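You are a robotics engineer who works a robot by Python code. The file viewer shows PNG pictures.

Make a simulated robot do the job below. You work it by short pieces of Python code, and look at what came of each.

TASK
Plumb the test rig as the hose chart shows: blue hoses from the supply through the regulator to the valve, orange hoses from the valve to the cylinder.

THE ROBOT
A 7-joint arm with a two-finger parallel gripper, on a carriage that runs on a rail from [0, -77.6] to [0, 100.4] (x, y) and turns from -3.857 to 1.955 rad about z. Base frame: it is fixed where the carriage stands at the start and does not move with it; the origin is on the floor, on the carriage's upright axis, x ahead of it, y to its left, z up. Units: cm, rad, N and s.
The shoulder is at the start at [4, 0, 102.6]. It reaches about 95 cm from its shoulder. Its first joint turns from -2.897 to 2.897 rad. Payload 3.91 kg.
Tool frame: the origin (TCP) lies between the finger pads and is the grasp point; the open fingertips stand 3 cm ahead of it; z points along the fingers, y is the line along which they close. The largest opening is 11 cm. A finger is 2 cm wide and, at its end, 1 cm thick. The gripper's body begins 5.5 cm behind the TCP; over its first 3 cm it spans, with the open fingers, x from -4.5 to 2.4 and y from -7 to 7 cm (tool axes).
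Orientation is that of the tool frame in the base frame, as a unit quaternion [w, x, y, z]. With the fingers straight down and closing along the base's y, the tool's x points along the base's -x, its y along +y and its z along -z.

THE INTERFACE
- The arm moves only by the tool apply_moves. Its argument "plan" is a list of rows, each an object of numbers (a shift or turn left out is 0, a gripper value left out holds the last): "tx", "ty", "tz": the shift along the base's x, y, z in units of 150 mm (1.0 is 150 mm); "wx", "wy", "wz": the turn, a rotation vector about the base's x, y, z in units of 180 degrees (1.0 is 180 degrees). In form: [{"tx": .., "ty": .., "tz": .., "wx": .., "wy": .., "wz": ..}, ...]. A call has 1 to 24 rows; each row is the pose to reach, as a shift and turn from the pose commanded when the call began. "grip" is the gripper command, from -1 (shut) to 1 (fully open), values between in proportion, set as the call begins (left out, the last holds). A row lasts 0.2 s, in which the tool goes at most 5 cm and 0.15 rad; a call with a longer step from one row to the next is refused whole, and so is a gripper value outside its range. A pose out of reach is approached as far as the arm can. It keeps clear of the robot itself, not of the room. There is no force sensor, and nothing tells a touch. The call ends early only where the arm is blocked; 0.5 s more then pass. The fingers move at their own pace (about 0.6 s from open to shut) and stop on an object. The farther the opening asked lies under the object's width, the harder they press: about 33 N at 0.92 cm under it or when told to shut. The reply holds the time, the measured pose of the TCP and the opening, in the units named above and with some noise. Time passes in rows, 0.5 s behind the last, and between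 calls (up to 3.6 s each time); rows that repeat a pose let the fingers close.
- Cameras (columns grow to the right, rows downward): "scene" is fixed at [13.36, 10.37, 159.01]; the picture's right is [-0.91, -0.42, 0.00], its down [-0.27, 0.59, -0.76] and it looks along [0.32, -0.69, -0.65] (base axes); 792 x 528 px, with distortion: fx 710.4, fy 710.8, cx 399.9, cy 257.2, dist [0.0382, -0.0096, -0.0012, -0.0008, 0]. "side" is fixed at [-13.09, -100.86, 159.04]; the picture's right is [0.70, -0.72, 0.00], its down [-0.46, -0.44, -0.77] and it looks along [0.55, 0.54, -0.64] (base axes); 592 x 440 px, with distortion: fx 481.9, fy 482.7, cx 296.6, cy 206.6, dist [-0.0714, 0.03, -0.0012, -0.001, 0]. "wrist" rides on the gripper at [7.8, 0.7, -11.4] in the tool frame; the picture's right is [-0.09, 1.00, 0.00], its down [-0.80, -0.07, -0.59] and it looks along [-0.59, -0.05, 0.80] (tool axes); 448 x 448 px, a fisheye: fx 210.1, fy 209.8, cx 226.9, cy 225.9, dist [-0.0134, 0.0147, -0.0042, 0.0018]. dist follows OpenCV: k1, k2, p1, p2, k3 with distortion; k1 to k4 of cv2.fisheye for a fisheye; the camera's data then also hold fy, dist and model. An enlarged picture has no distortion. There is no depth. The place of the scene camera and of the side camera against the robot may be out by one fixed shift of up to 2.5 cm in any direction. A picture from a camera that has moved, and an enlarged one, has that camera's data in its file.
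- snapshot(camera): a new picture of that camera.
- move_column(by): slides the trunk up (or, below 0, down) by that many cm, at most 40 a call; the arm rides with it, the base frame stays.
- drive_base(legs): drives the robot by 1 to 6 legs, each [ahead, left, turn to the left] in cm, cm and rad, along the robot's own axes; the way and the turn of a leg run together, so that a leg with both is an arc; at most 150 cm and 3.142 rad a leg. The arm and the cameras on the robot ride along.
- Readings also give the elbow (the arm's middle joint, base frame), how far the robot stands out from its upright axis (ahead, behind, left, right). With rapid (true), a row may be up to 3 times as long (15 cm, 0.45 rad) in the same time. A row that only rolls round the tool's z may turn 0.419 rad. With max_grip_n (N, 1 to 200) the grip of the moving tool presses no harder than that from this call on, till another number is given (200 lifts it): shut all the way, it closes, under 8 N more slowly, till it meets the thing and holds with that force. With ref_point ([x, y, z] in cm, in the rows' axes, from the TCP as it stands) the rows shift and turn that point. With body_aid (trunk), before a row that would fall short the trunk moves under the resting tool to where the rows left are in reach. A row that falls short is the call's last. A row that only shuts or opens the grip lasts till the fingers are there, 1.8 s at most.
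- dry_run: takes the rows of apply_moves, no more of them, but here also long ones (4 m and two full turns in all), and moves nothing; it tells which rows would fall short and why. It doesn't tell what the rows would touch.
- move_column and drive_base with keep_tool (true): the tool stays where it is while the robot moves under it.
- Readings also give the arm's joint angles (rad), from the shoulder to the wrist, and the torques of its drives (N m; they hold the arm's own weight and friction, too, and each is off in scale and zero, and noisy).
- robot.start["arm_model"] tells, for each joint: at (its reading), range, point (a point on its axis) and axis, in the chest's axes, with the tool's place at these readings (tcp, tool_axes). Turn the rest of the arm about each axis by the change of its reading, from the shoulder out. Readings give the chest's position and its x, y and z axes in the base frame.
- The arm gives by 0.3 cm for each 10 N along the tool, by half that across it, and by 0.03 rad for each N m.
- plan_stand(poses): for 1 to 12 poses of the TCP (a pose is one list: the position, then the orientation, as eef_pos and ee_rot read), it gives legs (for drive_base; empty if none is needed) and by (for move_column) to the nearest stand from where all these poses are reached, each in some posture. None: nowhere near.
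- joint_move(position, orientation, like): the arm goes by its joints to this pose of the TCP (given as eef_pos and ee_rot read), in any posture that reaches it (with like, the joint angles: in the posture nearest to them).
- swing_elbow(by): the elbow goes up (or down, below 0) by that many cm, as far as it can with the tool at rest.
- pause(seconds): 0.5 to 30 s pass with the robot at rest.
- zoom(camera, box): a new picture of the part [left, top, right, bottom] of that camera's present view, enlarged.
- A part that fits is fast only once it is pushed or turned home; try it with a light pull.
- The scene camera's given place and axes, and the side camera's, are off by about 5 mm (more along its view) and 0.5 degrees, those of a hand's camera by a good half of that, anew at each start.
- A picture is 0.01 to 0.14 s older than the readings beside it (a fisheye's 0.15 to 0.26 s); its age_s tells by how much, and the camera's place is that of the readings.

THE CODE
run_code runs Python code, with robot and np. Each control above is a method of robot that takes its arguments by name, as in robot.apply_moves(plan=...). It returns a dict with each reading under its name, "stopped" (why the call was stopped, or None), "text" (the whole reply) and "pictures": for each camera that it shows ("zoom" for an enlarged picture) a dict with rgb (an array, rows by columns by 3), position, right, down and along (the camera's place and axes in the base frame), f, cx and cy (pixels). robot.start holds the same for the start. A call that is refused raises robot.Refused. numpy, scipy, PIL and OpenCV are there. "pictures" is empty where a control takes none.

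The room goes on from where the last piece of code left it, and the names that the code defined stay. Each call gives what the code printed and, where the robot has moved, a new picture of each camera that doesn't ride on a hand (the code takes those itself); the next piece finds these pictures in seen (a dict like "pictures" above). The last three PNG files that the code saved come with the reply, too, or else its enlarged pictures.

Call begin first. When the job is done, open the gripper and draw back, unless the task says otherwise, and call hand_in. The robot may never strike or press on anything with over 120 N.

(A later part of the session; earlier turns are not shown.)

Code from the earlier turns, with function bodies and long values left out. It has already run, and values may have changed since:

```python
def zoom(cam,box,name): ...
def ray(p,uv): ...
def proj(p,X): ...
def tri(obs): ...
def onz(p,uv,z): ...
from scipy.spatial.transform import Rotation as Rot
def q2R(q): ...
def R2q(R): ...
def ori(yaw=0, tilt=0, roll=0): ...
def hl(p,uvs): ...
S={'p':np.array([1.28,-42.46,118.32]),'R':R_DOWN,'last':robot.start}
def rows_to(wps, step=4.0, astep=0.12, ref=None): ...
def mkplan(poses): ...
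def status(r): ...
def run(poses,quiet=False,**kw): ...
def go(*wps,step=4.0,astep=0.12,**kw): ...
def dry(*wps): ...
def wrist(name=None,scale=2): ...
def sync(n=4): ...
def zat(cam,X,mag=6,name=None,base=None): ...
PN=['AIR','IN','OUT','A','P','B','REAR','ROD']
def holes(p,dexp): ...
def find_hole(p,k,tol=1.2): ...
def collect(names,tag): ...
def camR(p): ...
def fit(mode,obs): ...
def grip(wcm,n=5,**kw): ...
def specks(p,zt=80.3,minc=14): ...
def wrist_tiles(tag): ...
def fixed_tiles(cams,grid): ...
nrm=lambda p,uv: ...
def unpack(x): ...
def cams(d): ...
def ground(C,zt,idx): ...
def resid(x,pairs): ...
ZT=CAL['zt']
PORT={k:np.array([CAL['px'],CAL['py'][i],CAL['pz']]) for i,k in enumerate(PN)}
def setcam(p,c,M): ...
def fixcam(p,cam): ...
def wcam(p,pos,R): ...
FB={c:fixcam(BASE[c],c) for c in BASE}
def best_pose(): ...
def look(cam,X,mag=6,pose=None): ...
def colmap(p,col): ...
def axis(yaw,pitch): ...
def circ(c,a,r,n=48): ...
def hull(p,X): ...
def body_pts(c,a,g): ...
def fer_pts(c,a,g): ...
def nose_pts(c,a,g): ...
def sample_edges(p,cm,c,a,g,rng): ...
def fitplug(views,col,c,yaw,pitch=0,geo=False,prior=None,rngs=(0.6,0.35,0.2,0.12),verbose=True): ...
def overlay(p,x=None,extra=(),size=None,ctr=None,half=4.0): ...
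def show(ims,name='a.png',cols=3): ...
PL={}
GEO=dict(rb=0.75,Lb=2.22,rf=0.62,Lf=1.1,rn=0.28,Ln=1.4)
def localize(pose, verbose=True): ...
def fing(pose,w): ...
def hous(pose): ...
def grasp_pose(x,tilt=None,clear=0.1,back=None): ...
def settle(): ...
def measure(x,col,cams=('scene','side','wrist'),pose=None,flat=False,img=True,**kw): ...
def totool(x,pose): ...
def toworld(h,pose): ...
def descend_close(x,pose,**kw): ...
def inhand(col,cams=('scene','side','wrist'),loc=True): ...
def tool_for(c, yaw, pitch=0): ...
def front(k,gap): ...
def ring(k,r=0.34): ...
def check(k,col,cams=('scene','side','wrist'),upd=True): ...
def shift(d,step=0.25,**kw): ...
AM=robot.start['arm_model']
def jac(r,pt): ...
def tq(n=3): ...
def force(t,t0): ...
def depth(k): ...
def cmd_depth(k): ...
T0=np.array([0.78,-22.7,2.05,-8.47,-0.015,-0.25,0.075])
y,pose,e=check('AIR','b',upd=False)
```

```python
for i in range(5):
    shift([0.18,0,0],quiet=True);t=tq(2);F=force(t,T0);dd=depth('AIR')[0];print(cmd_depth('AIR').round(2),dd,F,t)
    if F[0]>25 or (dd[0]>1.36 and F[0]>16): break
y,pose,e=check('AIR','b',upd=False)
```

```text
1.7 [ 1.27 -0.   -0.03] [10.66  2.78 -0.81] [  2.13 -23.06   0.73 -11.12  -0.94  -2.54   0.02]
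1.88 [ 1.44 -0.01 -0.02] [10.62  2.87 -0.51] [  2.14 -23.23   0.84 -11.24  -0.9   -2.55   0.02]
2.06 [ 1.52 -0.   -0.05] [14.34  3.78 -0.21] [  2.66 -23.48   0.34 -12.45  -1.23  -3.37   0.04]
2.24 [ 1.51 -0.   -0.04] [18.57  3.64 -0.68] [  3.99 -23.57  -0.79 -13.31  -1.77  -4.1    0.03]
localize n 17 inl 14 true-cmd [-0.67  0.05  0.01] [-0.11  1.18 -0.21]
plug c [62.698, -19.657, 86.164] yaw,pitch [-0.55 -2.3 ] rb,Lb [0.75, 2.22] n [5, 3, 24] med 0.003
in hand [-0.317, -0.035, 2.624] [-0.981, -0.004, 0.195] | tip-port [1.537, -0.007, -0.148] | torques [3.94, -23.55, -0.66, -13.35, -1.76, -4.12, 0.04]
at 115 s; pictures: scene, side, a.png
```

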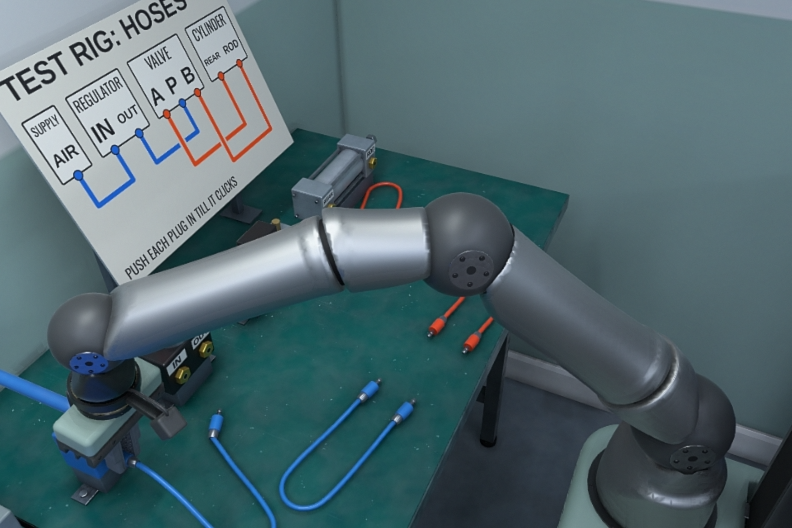

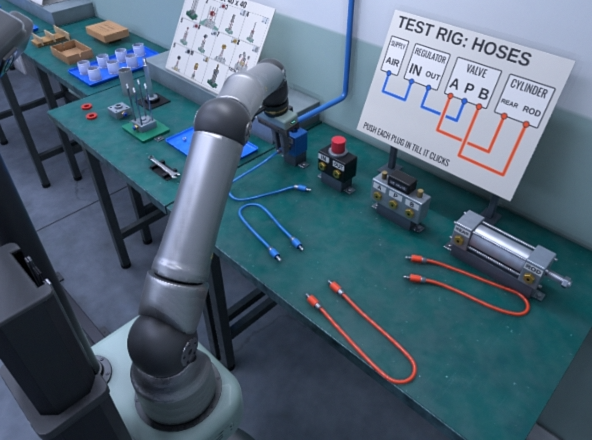

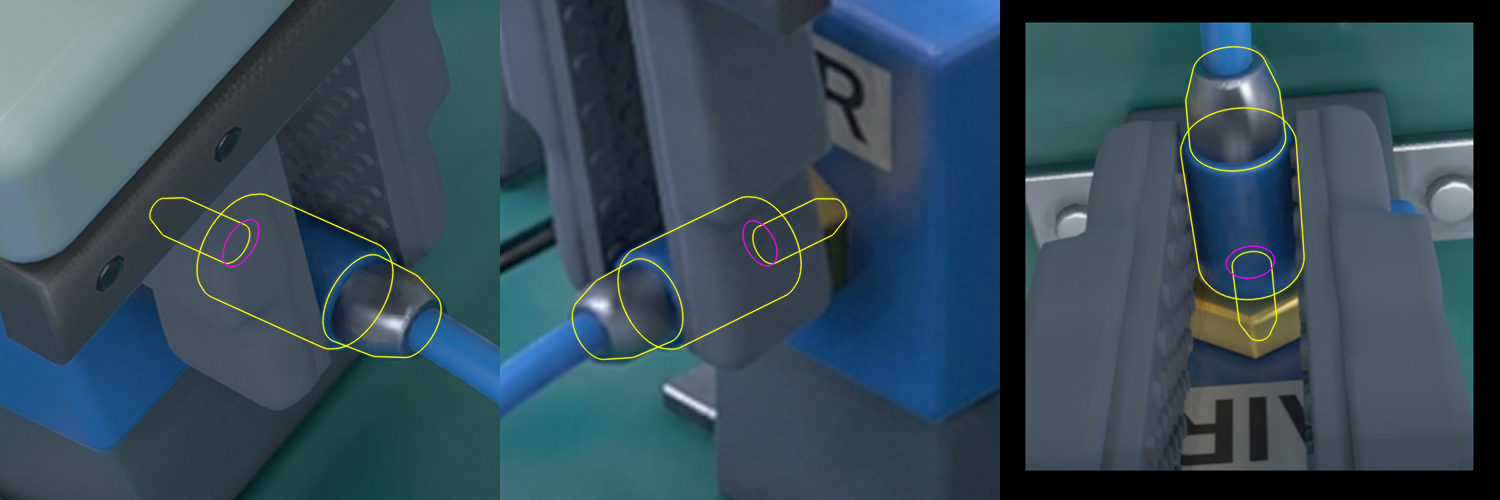

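```python
for target in (1.55,1.35,1.15):
    shift([target-cmd_depth('AIR'),0,0],quiet=True);t=tq(2);F=force(t,T0);dd=depth('AIR')[0];print(cmd_depth('AIR').round(2),dd,F,t)
y,pose,e=check('AIR','b',upd=False)
```

```text
1.55 [ 1.5  -0.   -0.03] [ 0.04 -0.09  0.31] [  0.71 -23.38   1.96  -8.46  -0.07  -0.27   0.1 ]
1.35 [ 1.5  -0.   -0.04] [-5.27 -0.75  1.41] [ -0.29 -23.42   3.02  -7.53   0.5    0.75   0.11]
1.15 [ 1.44 -0.01 -0.02] [-10.59  -2.16   1.58] [ -1.02 -23.44   3.67  -5.97   0.95   1.88   0.12]
localize n 17 inl 15 true-cmd [ 0.27  0.03 -0.07] [ 0.25 -0.51 -0.27]
plug c [62.629, -19.659, 86.112] yaw,pitch [-0.57 -0.04] rb,Lb [0.75, 2.22] n [8, 1, 24] med 0.003
in hand [-0.318, -0.038, 2.617] [-0.983, -0.003, 0.185] | tip-port [1.47, -0.011, -0.1] | torques [-1.04, -23.56, 3.77, -6.05, 0.98, 1.84, 0.11]
at 120 s; pictures: scene, side, a.png
```

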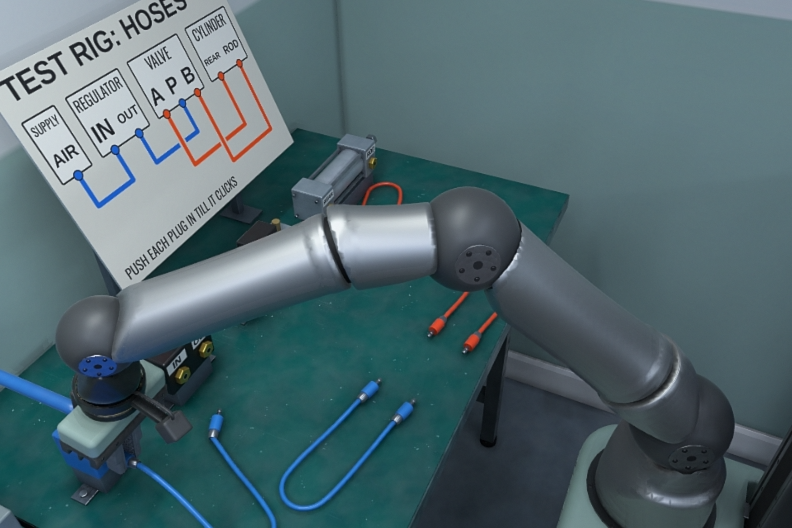

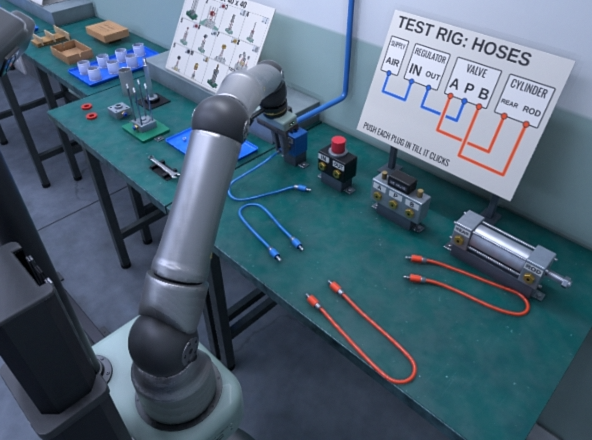

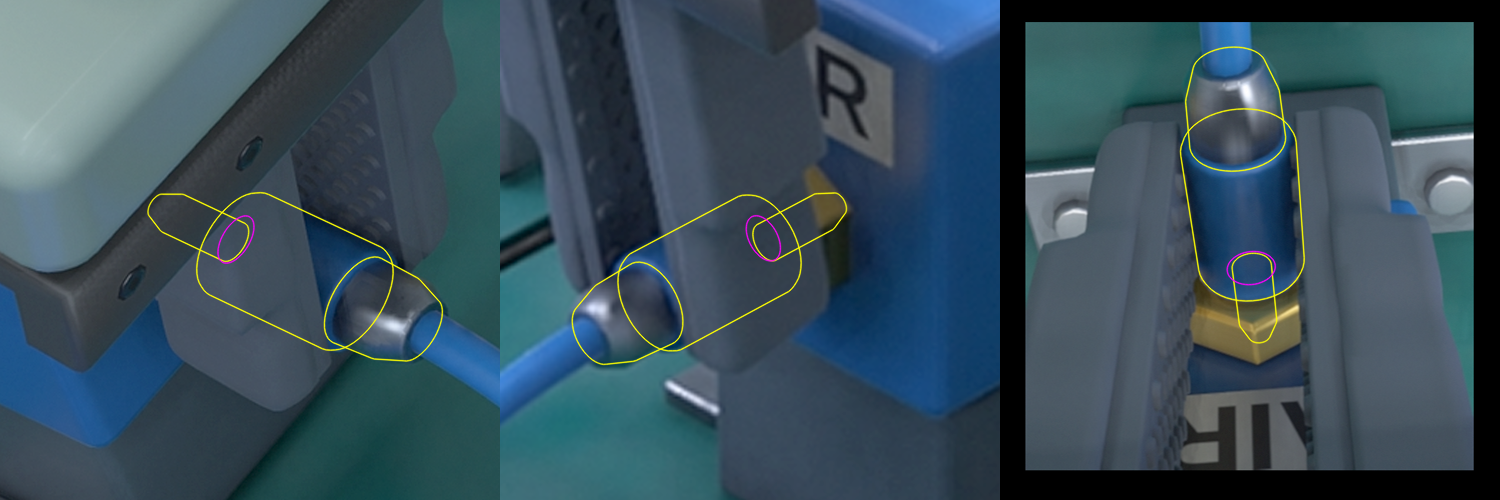

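```python
def release(k,w=3.2):
    shift([2.05-cmd_depth(k),0,0],quiet=True);print('home',depth(k)[0])
    shift([1.58-cmd_depth(k),0,0],quiet=True)
    grip(w,n=4,quiet=True)
    go((S['p']+S['R'].apply([0,0,-3.5])+[-0.3,0,0],S['R']),step=1,quiet=True)
    go((S['p']+[-2,0,2.5],S['R']),step=2);settle()
def seated(k,col,cams=('scene','side','wrist')):
    pose=localize(best_pose());x=np.r_[front(k,-1.5),0,0,GEO['rb'],GEO['Lb']]
    V=[look(c,x[:3],6,pose) for c in cams]
    y=fitplug(V,col,x[:3],0,0,rngs=(0.25,0.15,0.12),prior=lambda y:np.r_[(y[1:3]-x[1:3])/0.05,y[3:5]/0.02])
    print(k,'depth',round(y[0]+GEO['Lb']/2+GEO['Ln']-PORT[k][0],3))
    return [overlay(p,y,half=3.5) for p in V]
release('AIR')
show(seated('AIR','b'))
wrist('w5');
```

```text
home [ 1.5  -0.01 -0.03]
t 125.5 pos [ 59.01 -19.71  94.31] err [-0.07 -0.05 -0.33] rot err [ 0.4 -0.2 -0.3] w 3.15 q [-0.36  0.58  0.28  1.21 -0.27  1.22  0.67] stopped None
localize n 31 inl 27 true-cmd [-0.07  0.03 -0.14] [ 0.27 -0.1  -0.19]
plug c [62.635, -19.652, 86.214] yaw,pitch [-0.92 -1.01] rb,Lb [0.75, 2.22] n [36, 45, 58] med 0.007
AIR depth 1.476
at 126 s; pictures: scene, side, a.png, w5.png
```

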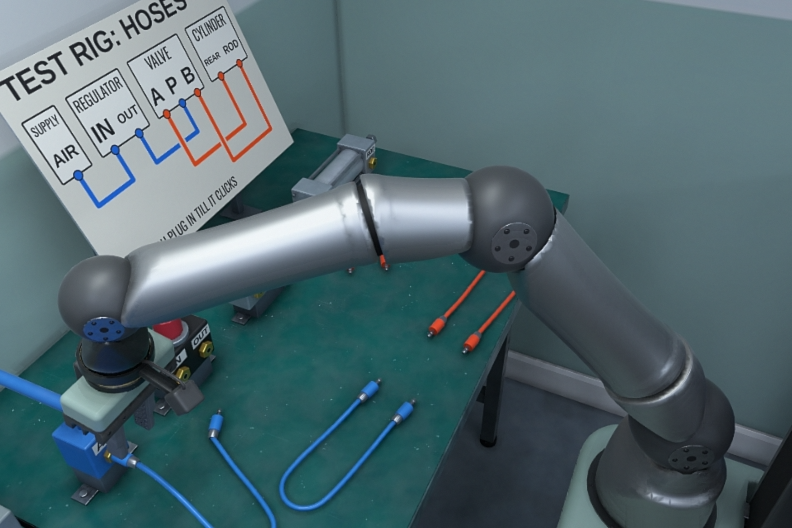

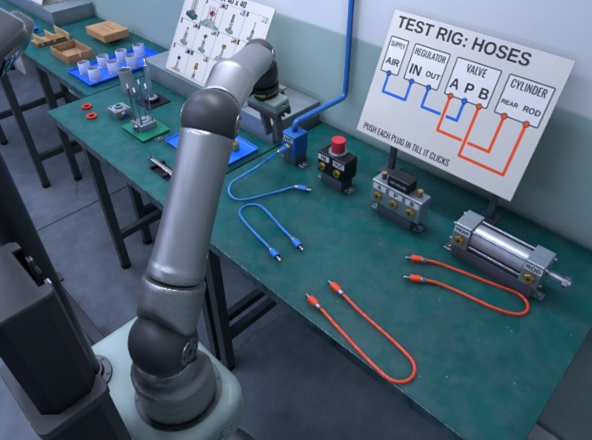

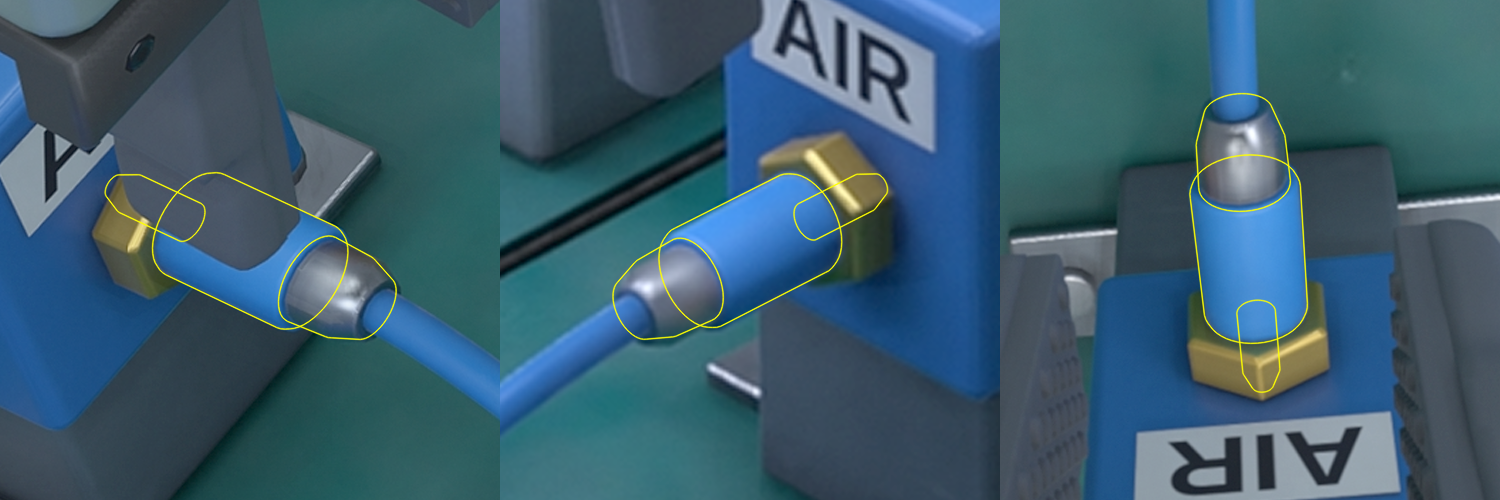

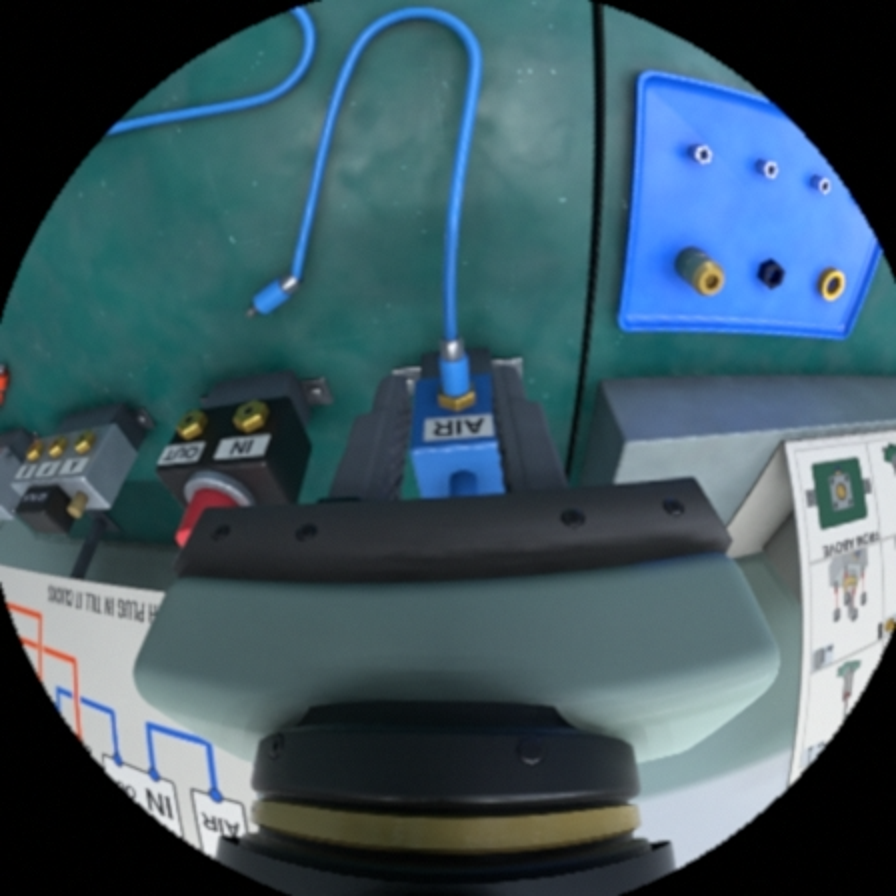

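```python
def rough(body_uv,tip_uv,cam='scene',p=None):
    p=p or FB[cam];c=onz(p,body_uv,ZT+0.76);t=onz(p,tip_uv,ZT+0.76);dv=t-c
    return np.r_[c,np.arctan2(dv[1],dv[0]),0,GEO['rb'],GEO['Lb']]
def hover(x,col,via=(),**kw):
    gp,gR=grasp_pose(x,**kw)
    go(*via,(gp+[0,0,10],gR),quiet=True)
    go((gp+[0,0,3.5],gR),step=2);settle()
    pose=localize(best_pose());return measure(x,col,pose=pose,flat=True),pose
x=rough((216,422),(218,410));print(x)
x=measure(x,'b',cams=('scene','side'),flat=True)
x,pose=hover(x,'b',via=[([56,-24,95],ori(-20,10))])
```

```text
[ 58.8  -31.14  80.98  -1.08   0.     0.75   2.22]
plug c [58.568, -30.797, 81.009] yaw,pitch [-65.04   0.41] rb,Lb [0.75, 2.22] n [68, 73] med 0.013
t 129.7 pos [ 58.1  -30.08  86.86] err [-0.16  0.06 -0.08] rot err [-0.1 -0.3  0.1] w 3.15 q [-0.41  0.56  0.    1.45 -0.2   1.14  1.64] stopped None
localize n 26 inl 26 true-cmd [-0.12  0.02  0.01] [-0.1  -0.09  0.08]
plug c [58.595, -30.802, 80.99] yaw,pitch [-66.39   1.48] rb,Lb [0.75, 2.22] n [71, 72, 70] med 0.008
at 130 s; pictures: scene, side, a.png
```

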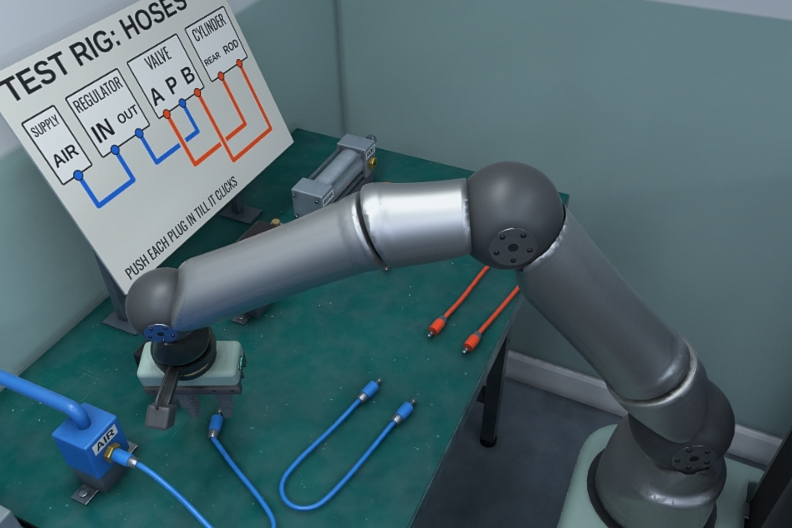

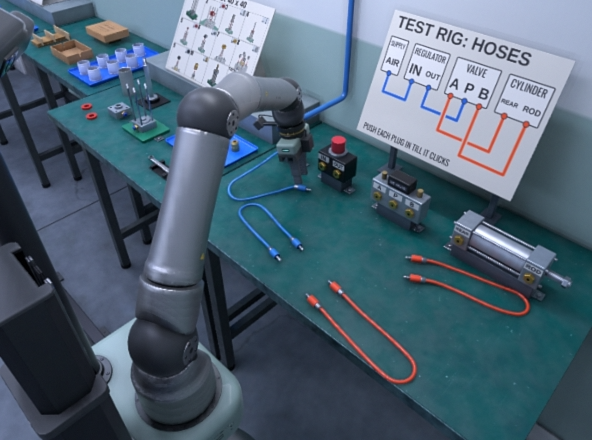

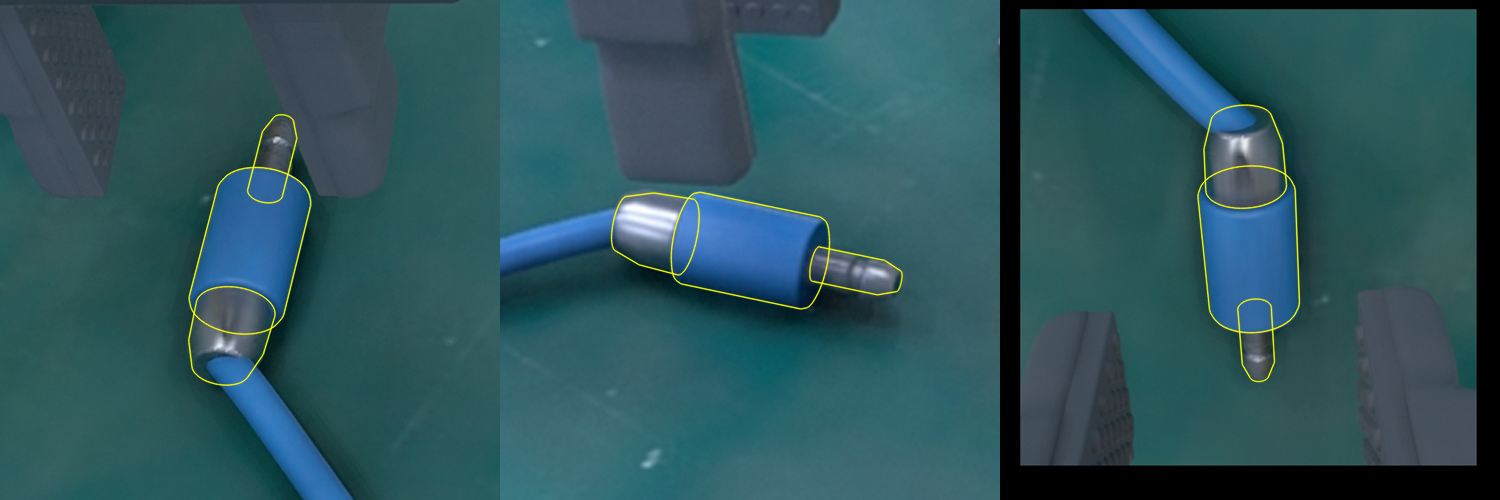

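```python
def box(pose,lo,hi):
    out=[]
    for z in (lo[2],hi[2]): out.append(pose[0]+pose[1].apply([[lo[0],lo[1],z],[hi[0],lo[1],z],[hi[0],hi[1],z],[lo[0],hi[1],z]]))
    return out
mid=pose[0]+pose[1].apply([-1,0,-5])
show([overlay(look(cam,mid,m,pose),extra=box(pose,[-2.4,-5.7,-10],[2.4,5.7,-5.5])+box(pose,[-4.5,-2.5,-10],[-2.4,2.5,-5.5]),ctr=mid,half=9,size=750) for cam,m in(('scene',3.5),('side',5))])
```

```text
at 130 s; pictures: a.png
```

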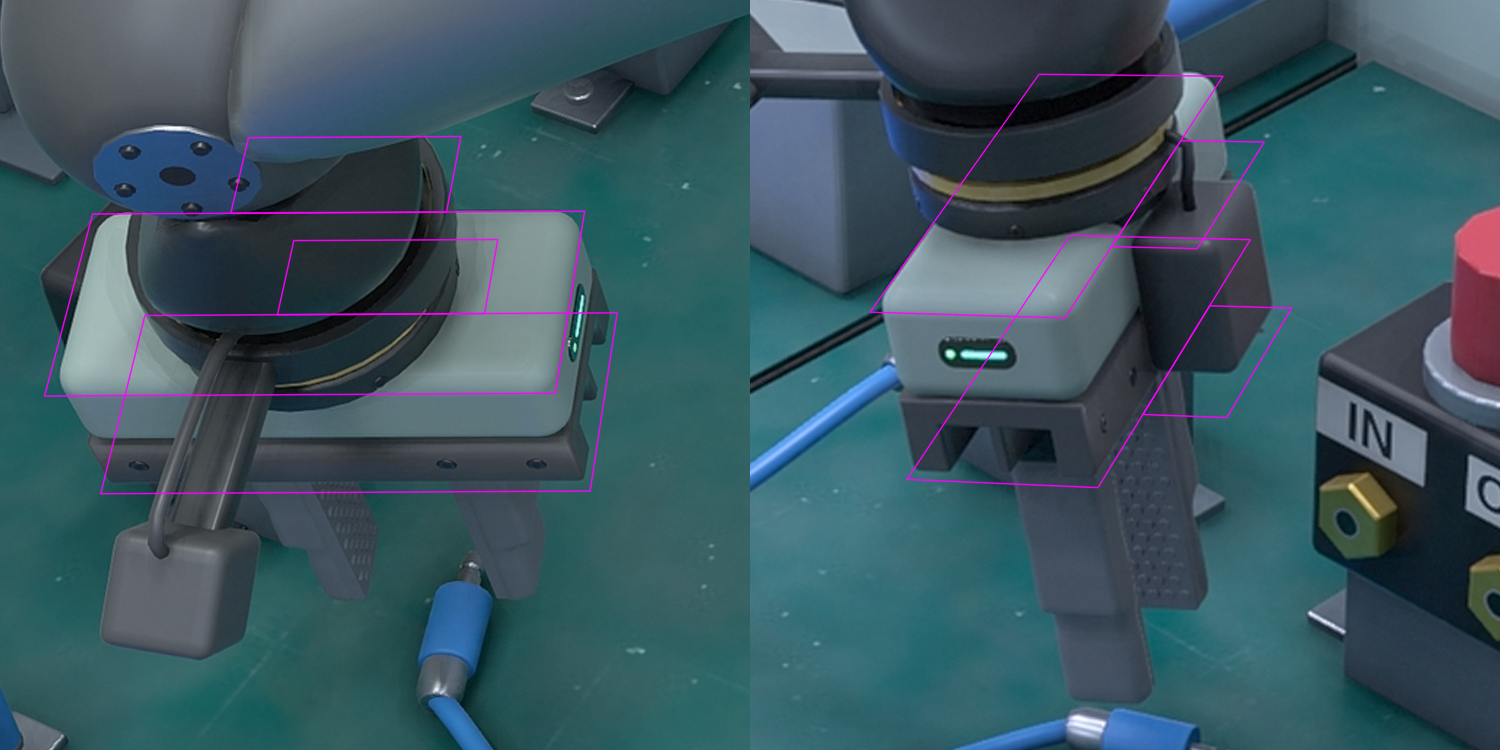

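```python
OBST={'air':([64.45,-22.3,80],[70,-17.1,90.1]),'pipe':([66.2,-20.6,90],[85,-18.8,94]),'reg':([64.45,-39.9,80],[69.7,-30.4,90.1]),'knob':([65.5,-36.6,90],[68.5,-33.7,94.1]),
'valve':([64.45,-62.6,80],[69.2,-47.7,90.3]),'vtop':([64.6,-61,90],[69,-49,93.2]),'cyl':([64.45,-91.2,80],[70.6,-70.2,90.2]),'chart':([72,-82,92],[90,-30,130])}
for k in PN: OBST['hex'+k]=(PORT[k]+[0,-1.15,-1.3],PORT[k]+[0.8,1.15,1.3])
def addplug(k): OBST['plug'+k]=(PORT[k]+[-3.5,-0.75,-0.75],PORT[k]+[0,0.75,0.75])
addplug('AIR')
def gpts(w):
    bs=[([-2.4,-5.7,-10],[2.4,5.7,-5.5]),([-4.5,-2.3,-10],[-2.4,2.3,-6]),([-4,-4,-17],[4,4,-10]),([6.5,-1.2,-14],[10.5,2.6,-10.3])]
    for s in(-1,1):
        for t,z0,z1 in((1,0.8,3),(1.6,-5.5,0.8)):
            a,b=sorted([s*w/2,s*(w/2+t)]);bs.append(([-1,a,z0],[1,b,z1]))
    out=[]
    for lo,hi in bs:
        g=np.meshgrid(*[np.linspace(l,h,int((h-l)/0.6)+2) for l,h in zip(lo,hi)]);out.append(np.stack([a.ravel() for a in g],1))
    return np.vstack(out)
def clear(p,R,w=3.2,n=3):
    X=p+R.apply(gpts(w));d={k:np.linalg.norm(np.maximum(0,np.maximum(np.array(lo)-X,X-np.array(hi))),axis=1).min() for k,(lo,hi) in OBST.items()}
    return [(k,round(float(v),2)) for k,v in sorted(d.items(),key=lambda kv:kv[1])[:n]]
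def pathclear(*wps,w=1.4):
    c=[clear(p,R,w,1)[0] for p,R in rows_to(wps,1.5,0.1)];return min(c,key=lambda kv:kv[1])
c=clear(*grasp_pose(x));print(c)
assert c[0][1]>0.5
descend_close(x,pose)
go((S['p']+[-0.5,0,3],S['R']),step=1)
y,pose=inhand('b')
```

```text
[('reg', 1.31), ('hexIN', 2.67), ('air', 3.26)]
localize n 21 inl 21 true-cmd [-0.05  0.03  0.  ] [-0.08 -0.06 -0.04]
localize n 21 inl 21 true-cmd [-0.03  0.06 -0.03] [-0.08 -0.1  -0.03]
miss [ 0.01  0.03 -0.04]
t 134.6 pos [ 58.3  -30.05  83.3 ] err [-0.05  0.11 -0.14] rot err [-0.1 -0.3 -0.1] w 1.35 q [-0.42  0.6  -0.01  1.48 -0.2   1.07  1.67] stopped None
expected in hand (array([-0.32, -0.02,  2.51]), array([-0.99,  0.  ,  0.15]))
t 135.8 pos [ 57.85 -30.13  86.41] err [ 0.    0.03 -0.03] rot err [-0.1 -0.3 -0.1] w 1.35 q [-0.42  0.56 -0.01  1.46 -0.19  1.13  1.66] stopped None
localize n 25 inl 25 true-cmd [ 0.03 -0.01  0.07] [-0.1  -0.1  -0.02]
plug c [58.13, -30.87, 84.068] yaw,pitch [-66.21   0.7 ] rb,Lb [0.75, 2.22] n [8, 22, 30] med 0.006
in hand [-0.301, -0.054, 2.533] [-0.986, 0.003, 0.164]
at 136 s; pictures: scene, side, a.png
```

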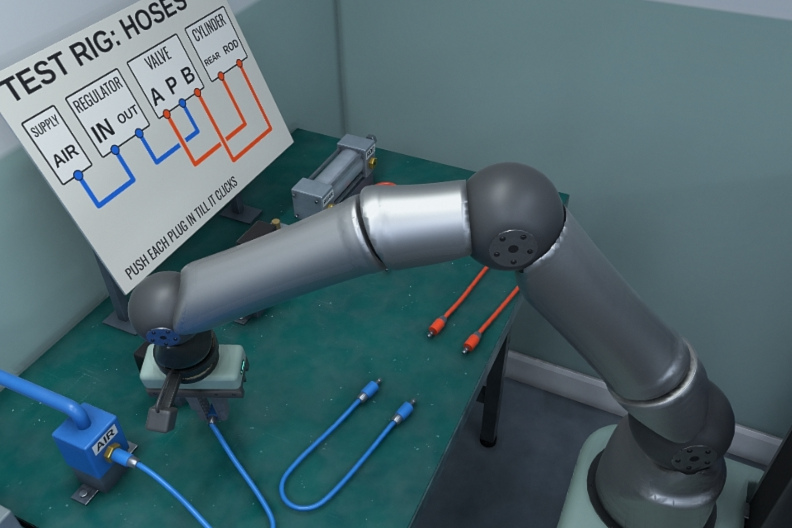

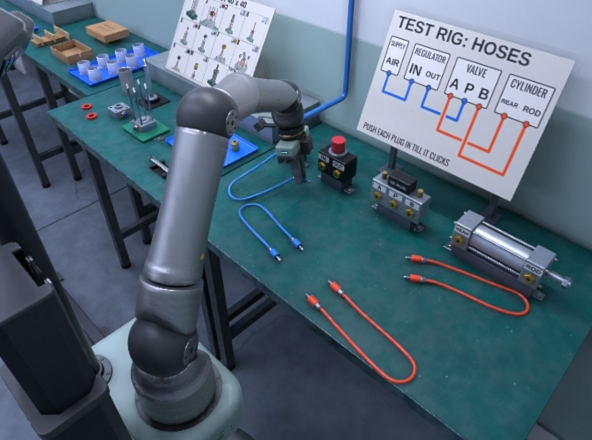

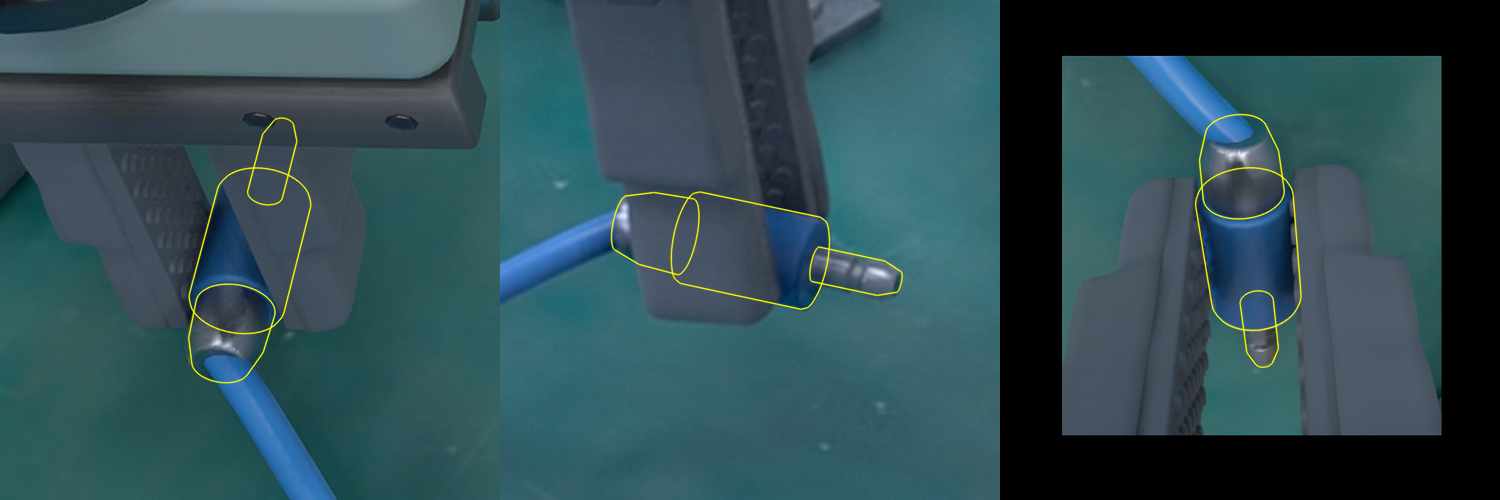

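```python
wps=[tool_for([57.5,-31,86.5],-50),tool_for(front('IN',2.0)+[0,0,0.3],0),tool_for(front('IN',0.7),0)]
print(pathclear(*wps),clear(*tool_for(front('IN',-2.3),0)))
go(*wps[:2],step=1.5,astep=0.08);go(wps[2],step=0.5)
y,pose,e=check('IN','b')
```

```text
('hexIN', 2.44) [('reg', 0.22), ('hexIN', 0.4), ('hexOUT', 0.89)]
t 139.6 pos [ 58.41 -32.65  88.87] err [-0.04 -0.06 -0.09] rot err [ 0.2 -0.4 -0. ] w 1.35 q [-0.12  0.46  0.28  1.58 -0.22  0.97  0.49] stopped None
t 140.6 pos [ 59.81 -32.53  88.57] err [ 0.06  0.06 -0.09] rot err [ 0.3 -0.4 -0.1] w 1.35 q [-0.12  0.49  0.28  1.53 -0.23  0.99  0.48] stopped None
localize n 24 inl 24 true-cmd [-0.05  0.04  0.02] [ 0.09 -0.26 -0.08]
plug c [60.467, -32.587, 86.213] yaw,pitch [-0.19 -0.78] rb,Lb [0.75, 2.22] n [7, 0, 23] med 0.006
in hand [-0.345, -0.032, 2.558] [-0.983, 0.001, 0.182] | tip-port [-0.693, 0.052, -0.031] | torques [0.81, -19.68, 2.06, -8.28, -0.02, -0.27, 0.08]
at 141 s; pictures: scene, side, a.png
```

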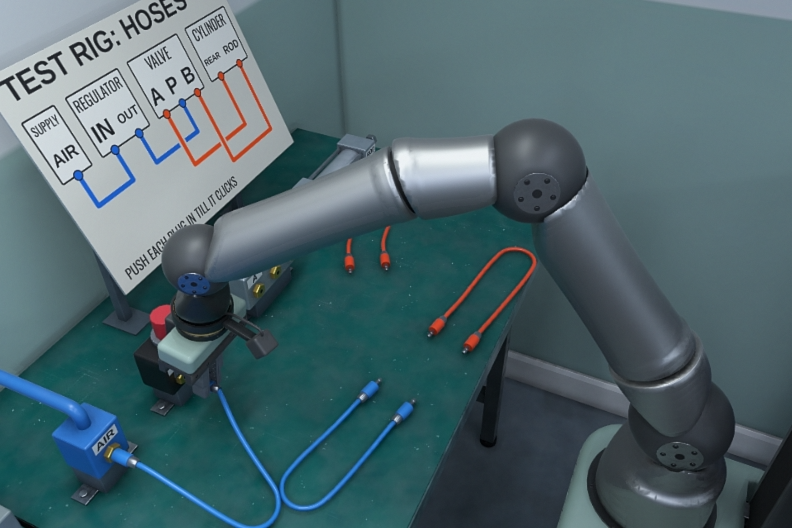

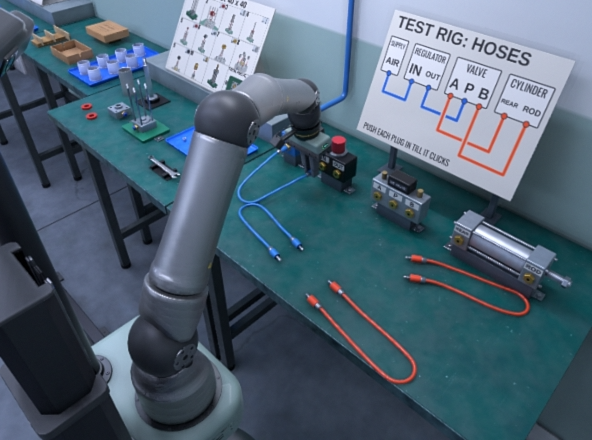

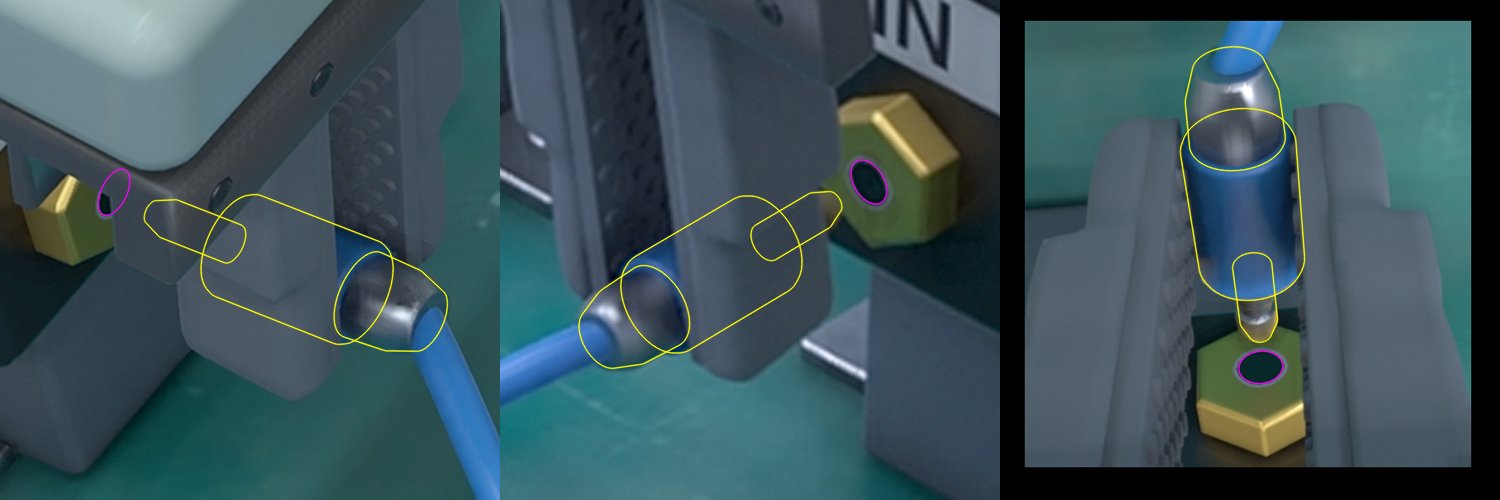

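```python
def insert(k,col,e):
    shift([-0.25-e[0],-e[1],-e[2]],quiet=True);T0=tq(3);dd,pose=depth(k);print('at mouth',dd)
    if np.hypot(dd[1],dd[2])>0.05: shift([0,-dd[1]*0.8,-dd[2]*0.8],quiet=True)
    off=cmd_depth(k)-dd[0];S['off']=off;ok=False
    for tg in (0.3,0.7,1.1,1.4,1.65,1.9,2.1,2.25,2.4):
        shift([tg+off-cmd_depth(k),0,0],quiet=True);t=tq(2);F=force(t,T0);dd=depth(k)[0];print(tg,dd,F)
        if tg<1.2 and (F[0]>11 or np.hypot(F[1],F[2])>8): print('unexpected resistance');break
        if dd[0]>1.42 and F[0]>16: ok=True;break
        if F[0]>26: break
    if ok:
        for tg in (1.5,1.15):
            shift([tg+off-cmd_depth(k),0,0],quiet=True);t=tq(2);F=force(t,T0);dd=depth(k)[0];print('pull',tg,dd,F)
        ok=dd[0]>1.36 and F[0]<-6
    if not ok: check(k,col,upd=False)
    return ok
def release(k,w=3.2):
    off=S['off']
    shift([2.0+off-cmd_depth(k),0,0],quiet=True);settle();print('home',depth(k)[0])
    shift([1.53+off-cmd_depth(k),0,0],quiet=True)
    grip(w,n=4,quiet=True)
    go((S['p']+S['R'].apply([0,0,-3.5])+[-0.3,0,0],S['R']),step=1,quiet=True)
    go((S['p']+[-2,0,2.5],S['R']),step=2);settle();addplug(k)
ok=insert('IN','b',e);print(ok)
if ok:
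    release('IN');show(seated('IN','b'));wrist('w5')
```

```text
at mouth [-0.29  0.03 -0.11]
0.3 [ 0.33  0.01 -0.  ] [-0.03 -1.55  0.72]
0.7 [ 0.53  0.01 -0.01] [ 4.11 -0.79 -0.4 ]
1.1 [ 0.88  0.01 -0.01] [ 5.66 -0.65  1.29]
1.4 [ 1.01  0.01 -0.01] [10.06 -0.19 -0.75]
1.65 [ 1.21  0.02 -0.02] [13.43  0.15  0.49]
1.9 [ 1.49  0.01 -0.02] [11.74 -0.67  1.49]
2.1 [ 1.49  0.   -0.02] [16.46 -0.13 -1.41]
pull 1.5 [ 1.5   0.   -0.01] [ 0.6  -2.37  0.58]
pull 1.15 [ 1.49  0.01 -0.01] [-9.26 -2.86  3.02]
True
home [ 1.5   0.   -0.03]
t 164.0 pos [ 59.16 -32.48  94.66] err [ 0.03  0.18 -0.07] rot err [ 0.2 -0.3 -0. ] w 3.25 q [-0.12  0.43  0.28  1.44 -0.2   1.13  0.45] stopped None
localize n 39 inl 39 true-cmd [-0.    0.13 -0.05] [ 0.21 -0.16  0.04]
plug c [62.613, -32.638, 86.271] yaw,pitch [-0.76 -1.47] rb,Lb [0.75, 2.22] n [52, 66, 66] med 0.006
IN depth 1.454
at 164 s; pictures: scene, side, a.png, w5.png
```

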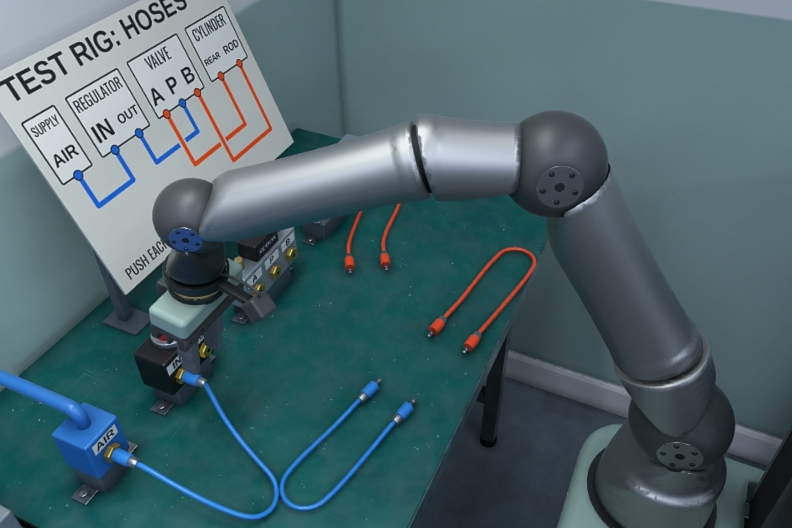

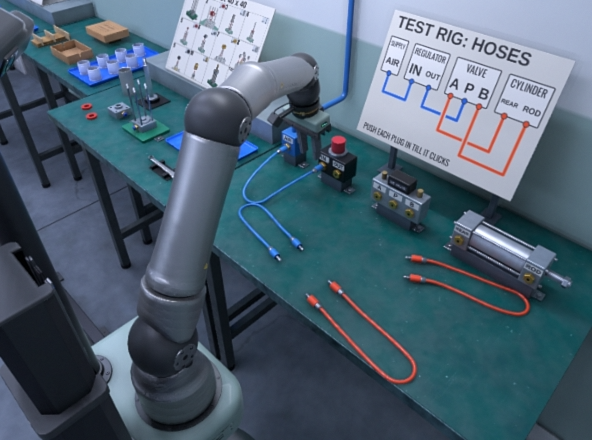

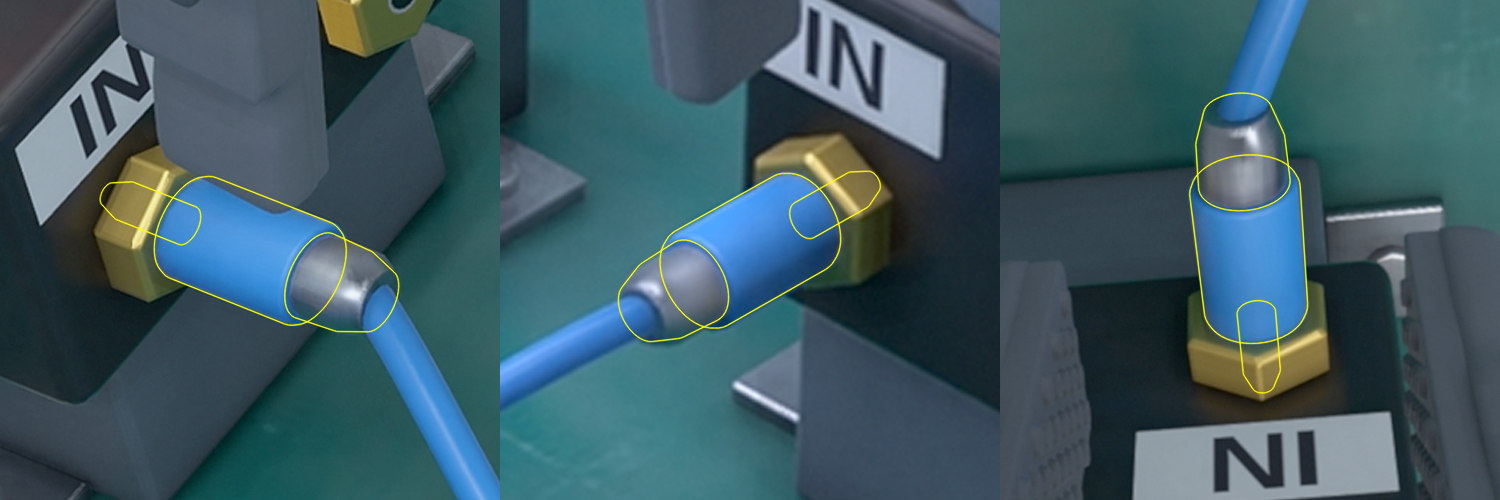

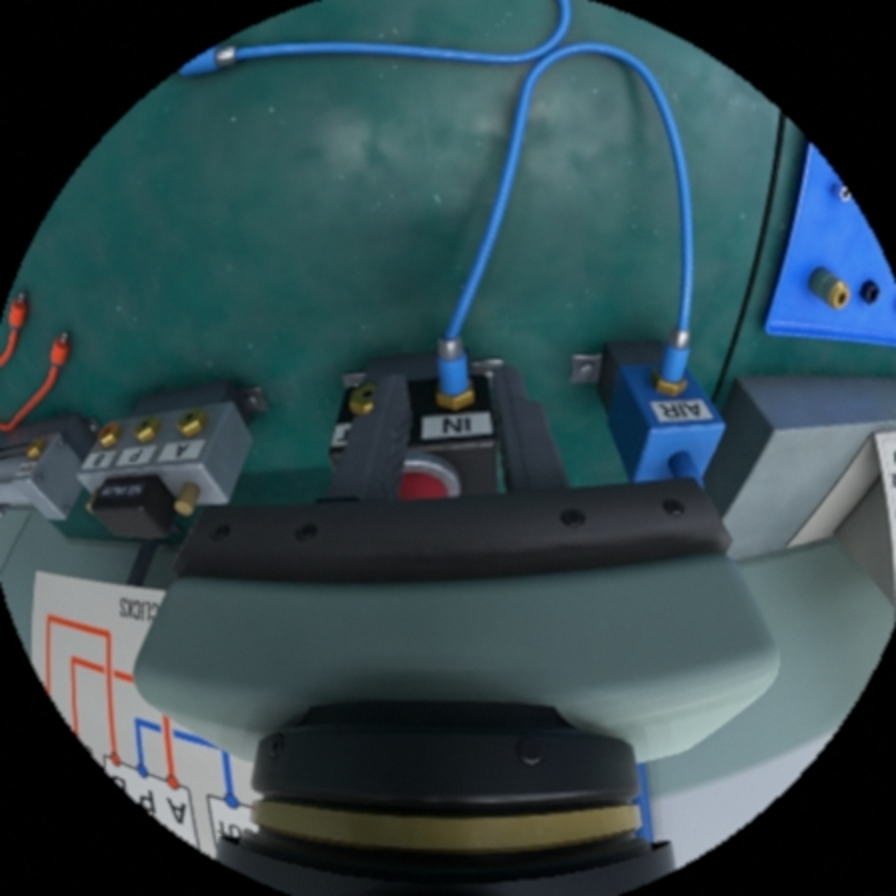

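```python
x=measure(PL['b2a'],'b',cams=('scene','side'),flat=True)
dry(([50,-40,95],ori(-50,10)),grasp_pose(x))
x,pose=hover(x,'b',via=[([50,-40,95],ori(-50,10))])
print(clear(*grasp_pose(x)))
```

```text
plug c [42.702, -44.349, 81.009] yaw,pitch [-102.05   -2.37] rb,Lb [0.751, 2.22] n [70, 57] med 0.006
every row is in reach
t 169.3 pos [ 42.74 -43.47  87.02] err [-0.11  0.17  0.08] rot err [-0.3 -0.  -0. ] w 3.25 q [-0.23  0.16  0.02  2.05 -0.19  1.02  2.15] stopped None
localize n 30 inl 30 true-cmd [0.06 0.05 0.06] [-0.22 -0.01 -0.04]
plug c [42.715, -44.356, 80.98] yaw,pitch [-102.7     0.19] rb,Lb [0.751, 2.22] n [48, 54, 70] med 0.007
[('plugIN', 13.01), ('hexOUT', 14.81), ('reg', 15.27)]
at 170 s; pictures: scene, side, a.png
```

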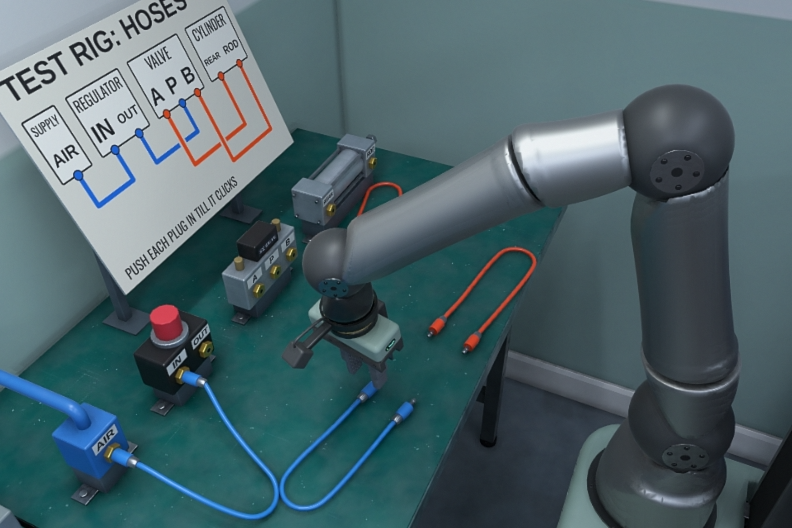

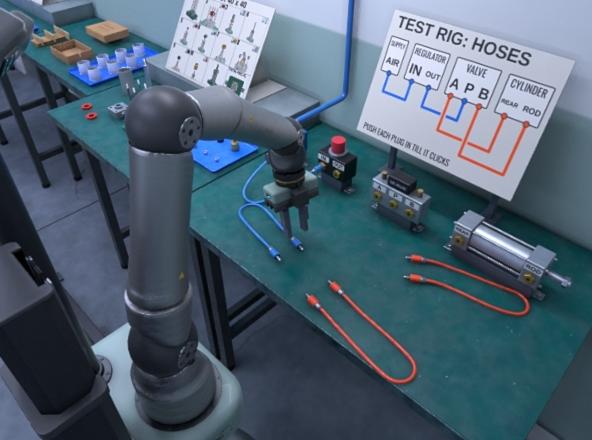

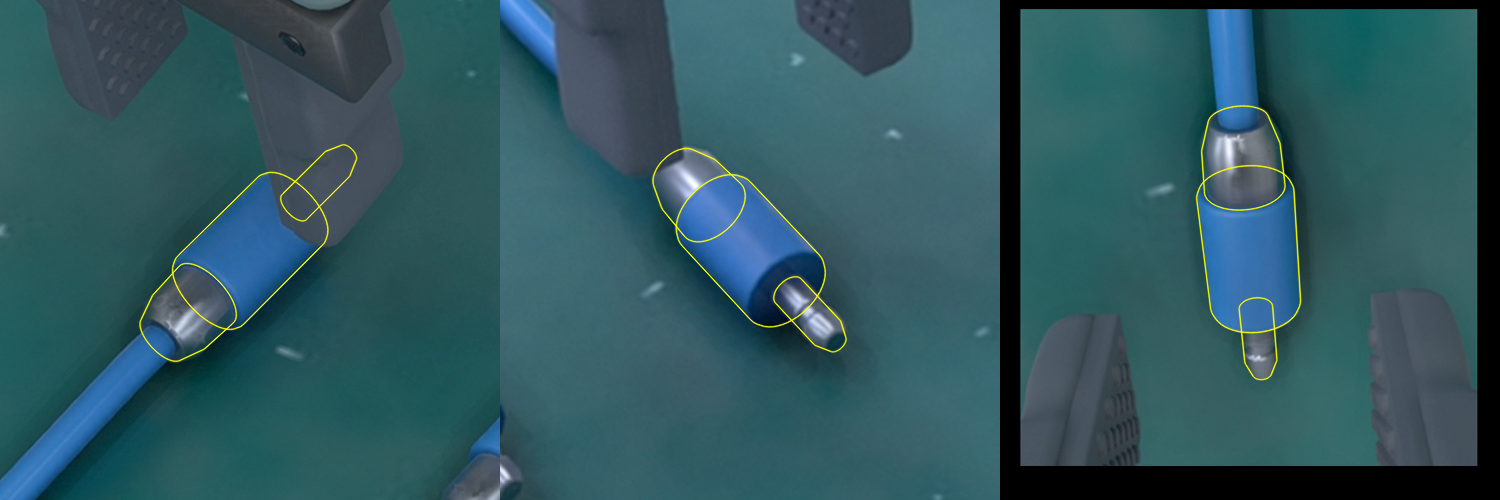

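```python
descend_close(x,pose)
go((S['p']+[0,0,2.5],S['R']),step=1)
y,pose=inhand('b')
assert 1.2<S['last']['width']<1.5
wps=[tool_for([46,-47,85.5],-75),tool_for([52,-47,86],-35),tool_for([55.5,-42,86.3],0)]
print(pathclear(*wps))
go(*wps,step=1.5,astep=0.08);wrist('w5');
```

```text
localize n 17 inl 17 true-cmd [0.01 0.06 0.14] [-0.15 -0.04  0.11]
localize n 12 inl 12 true-cmd [0.02 0.   0.07] [-0.17 -0.04  0.11]
miss [ 0.01 -0.06 -0.07]
t 174.4 pos [ 42.77 -43.53  83.35] err [-0.1   0.17  0.04] rot err [-0.2 -0.   0.2] w 1.33 q [-0.23  0.21  0.01  2.1  -0.2   0.92  2.17] stopped None
expected in hand (array([-0.25, -0.03,  2.48]), array([-0.98, -0.  ,  0.17]))
t 175.4 pos [ 42.89 -43.66  85.9 ] err [0.02 0.04 0.09] rot err [-0.2 -0.2  0.2] w 1.33 q [-0.23  0.17  0.01  2.07 -0.2   0.99  2.16] stopped None
localize n 25 inl 25 true-cmd [ 0.06 -0.04  0.03] [-0.18 -0.01  0.13]
plug c [42.74, -44.392, 83.473] yaw,pitch [-102.72    0.46] rb,Lb [0.75, 2.22] n [2, 23, 41] med 0.007
in hand [-0.252, -0.048, 2.451] [-0.986, -0.003, 0.169]
('hexOUT', 7.48)
t 181.1 pos [ 54.84 -41.9   88.56] err [ 0.    0.05 -0.11] rot err [-0.  -0.2 -0. ] w 1.33 q [ 0.02  0.31  0.23  1.79 -0.13  0.88  0.28] stopped None
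at 181 s; pictures: scene, side, a.png, w5.png
```

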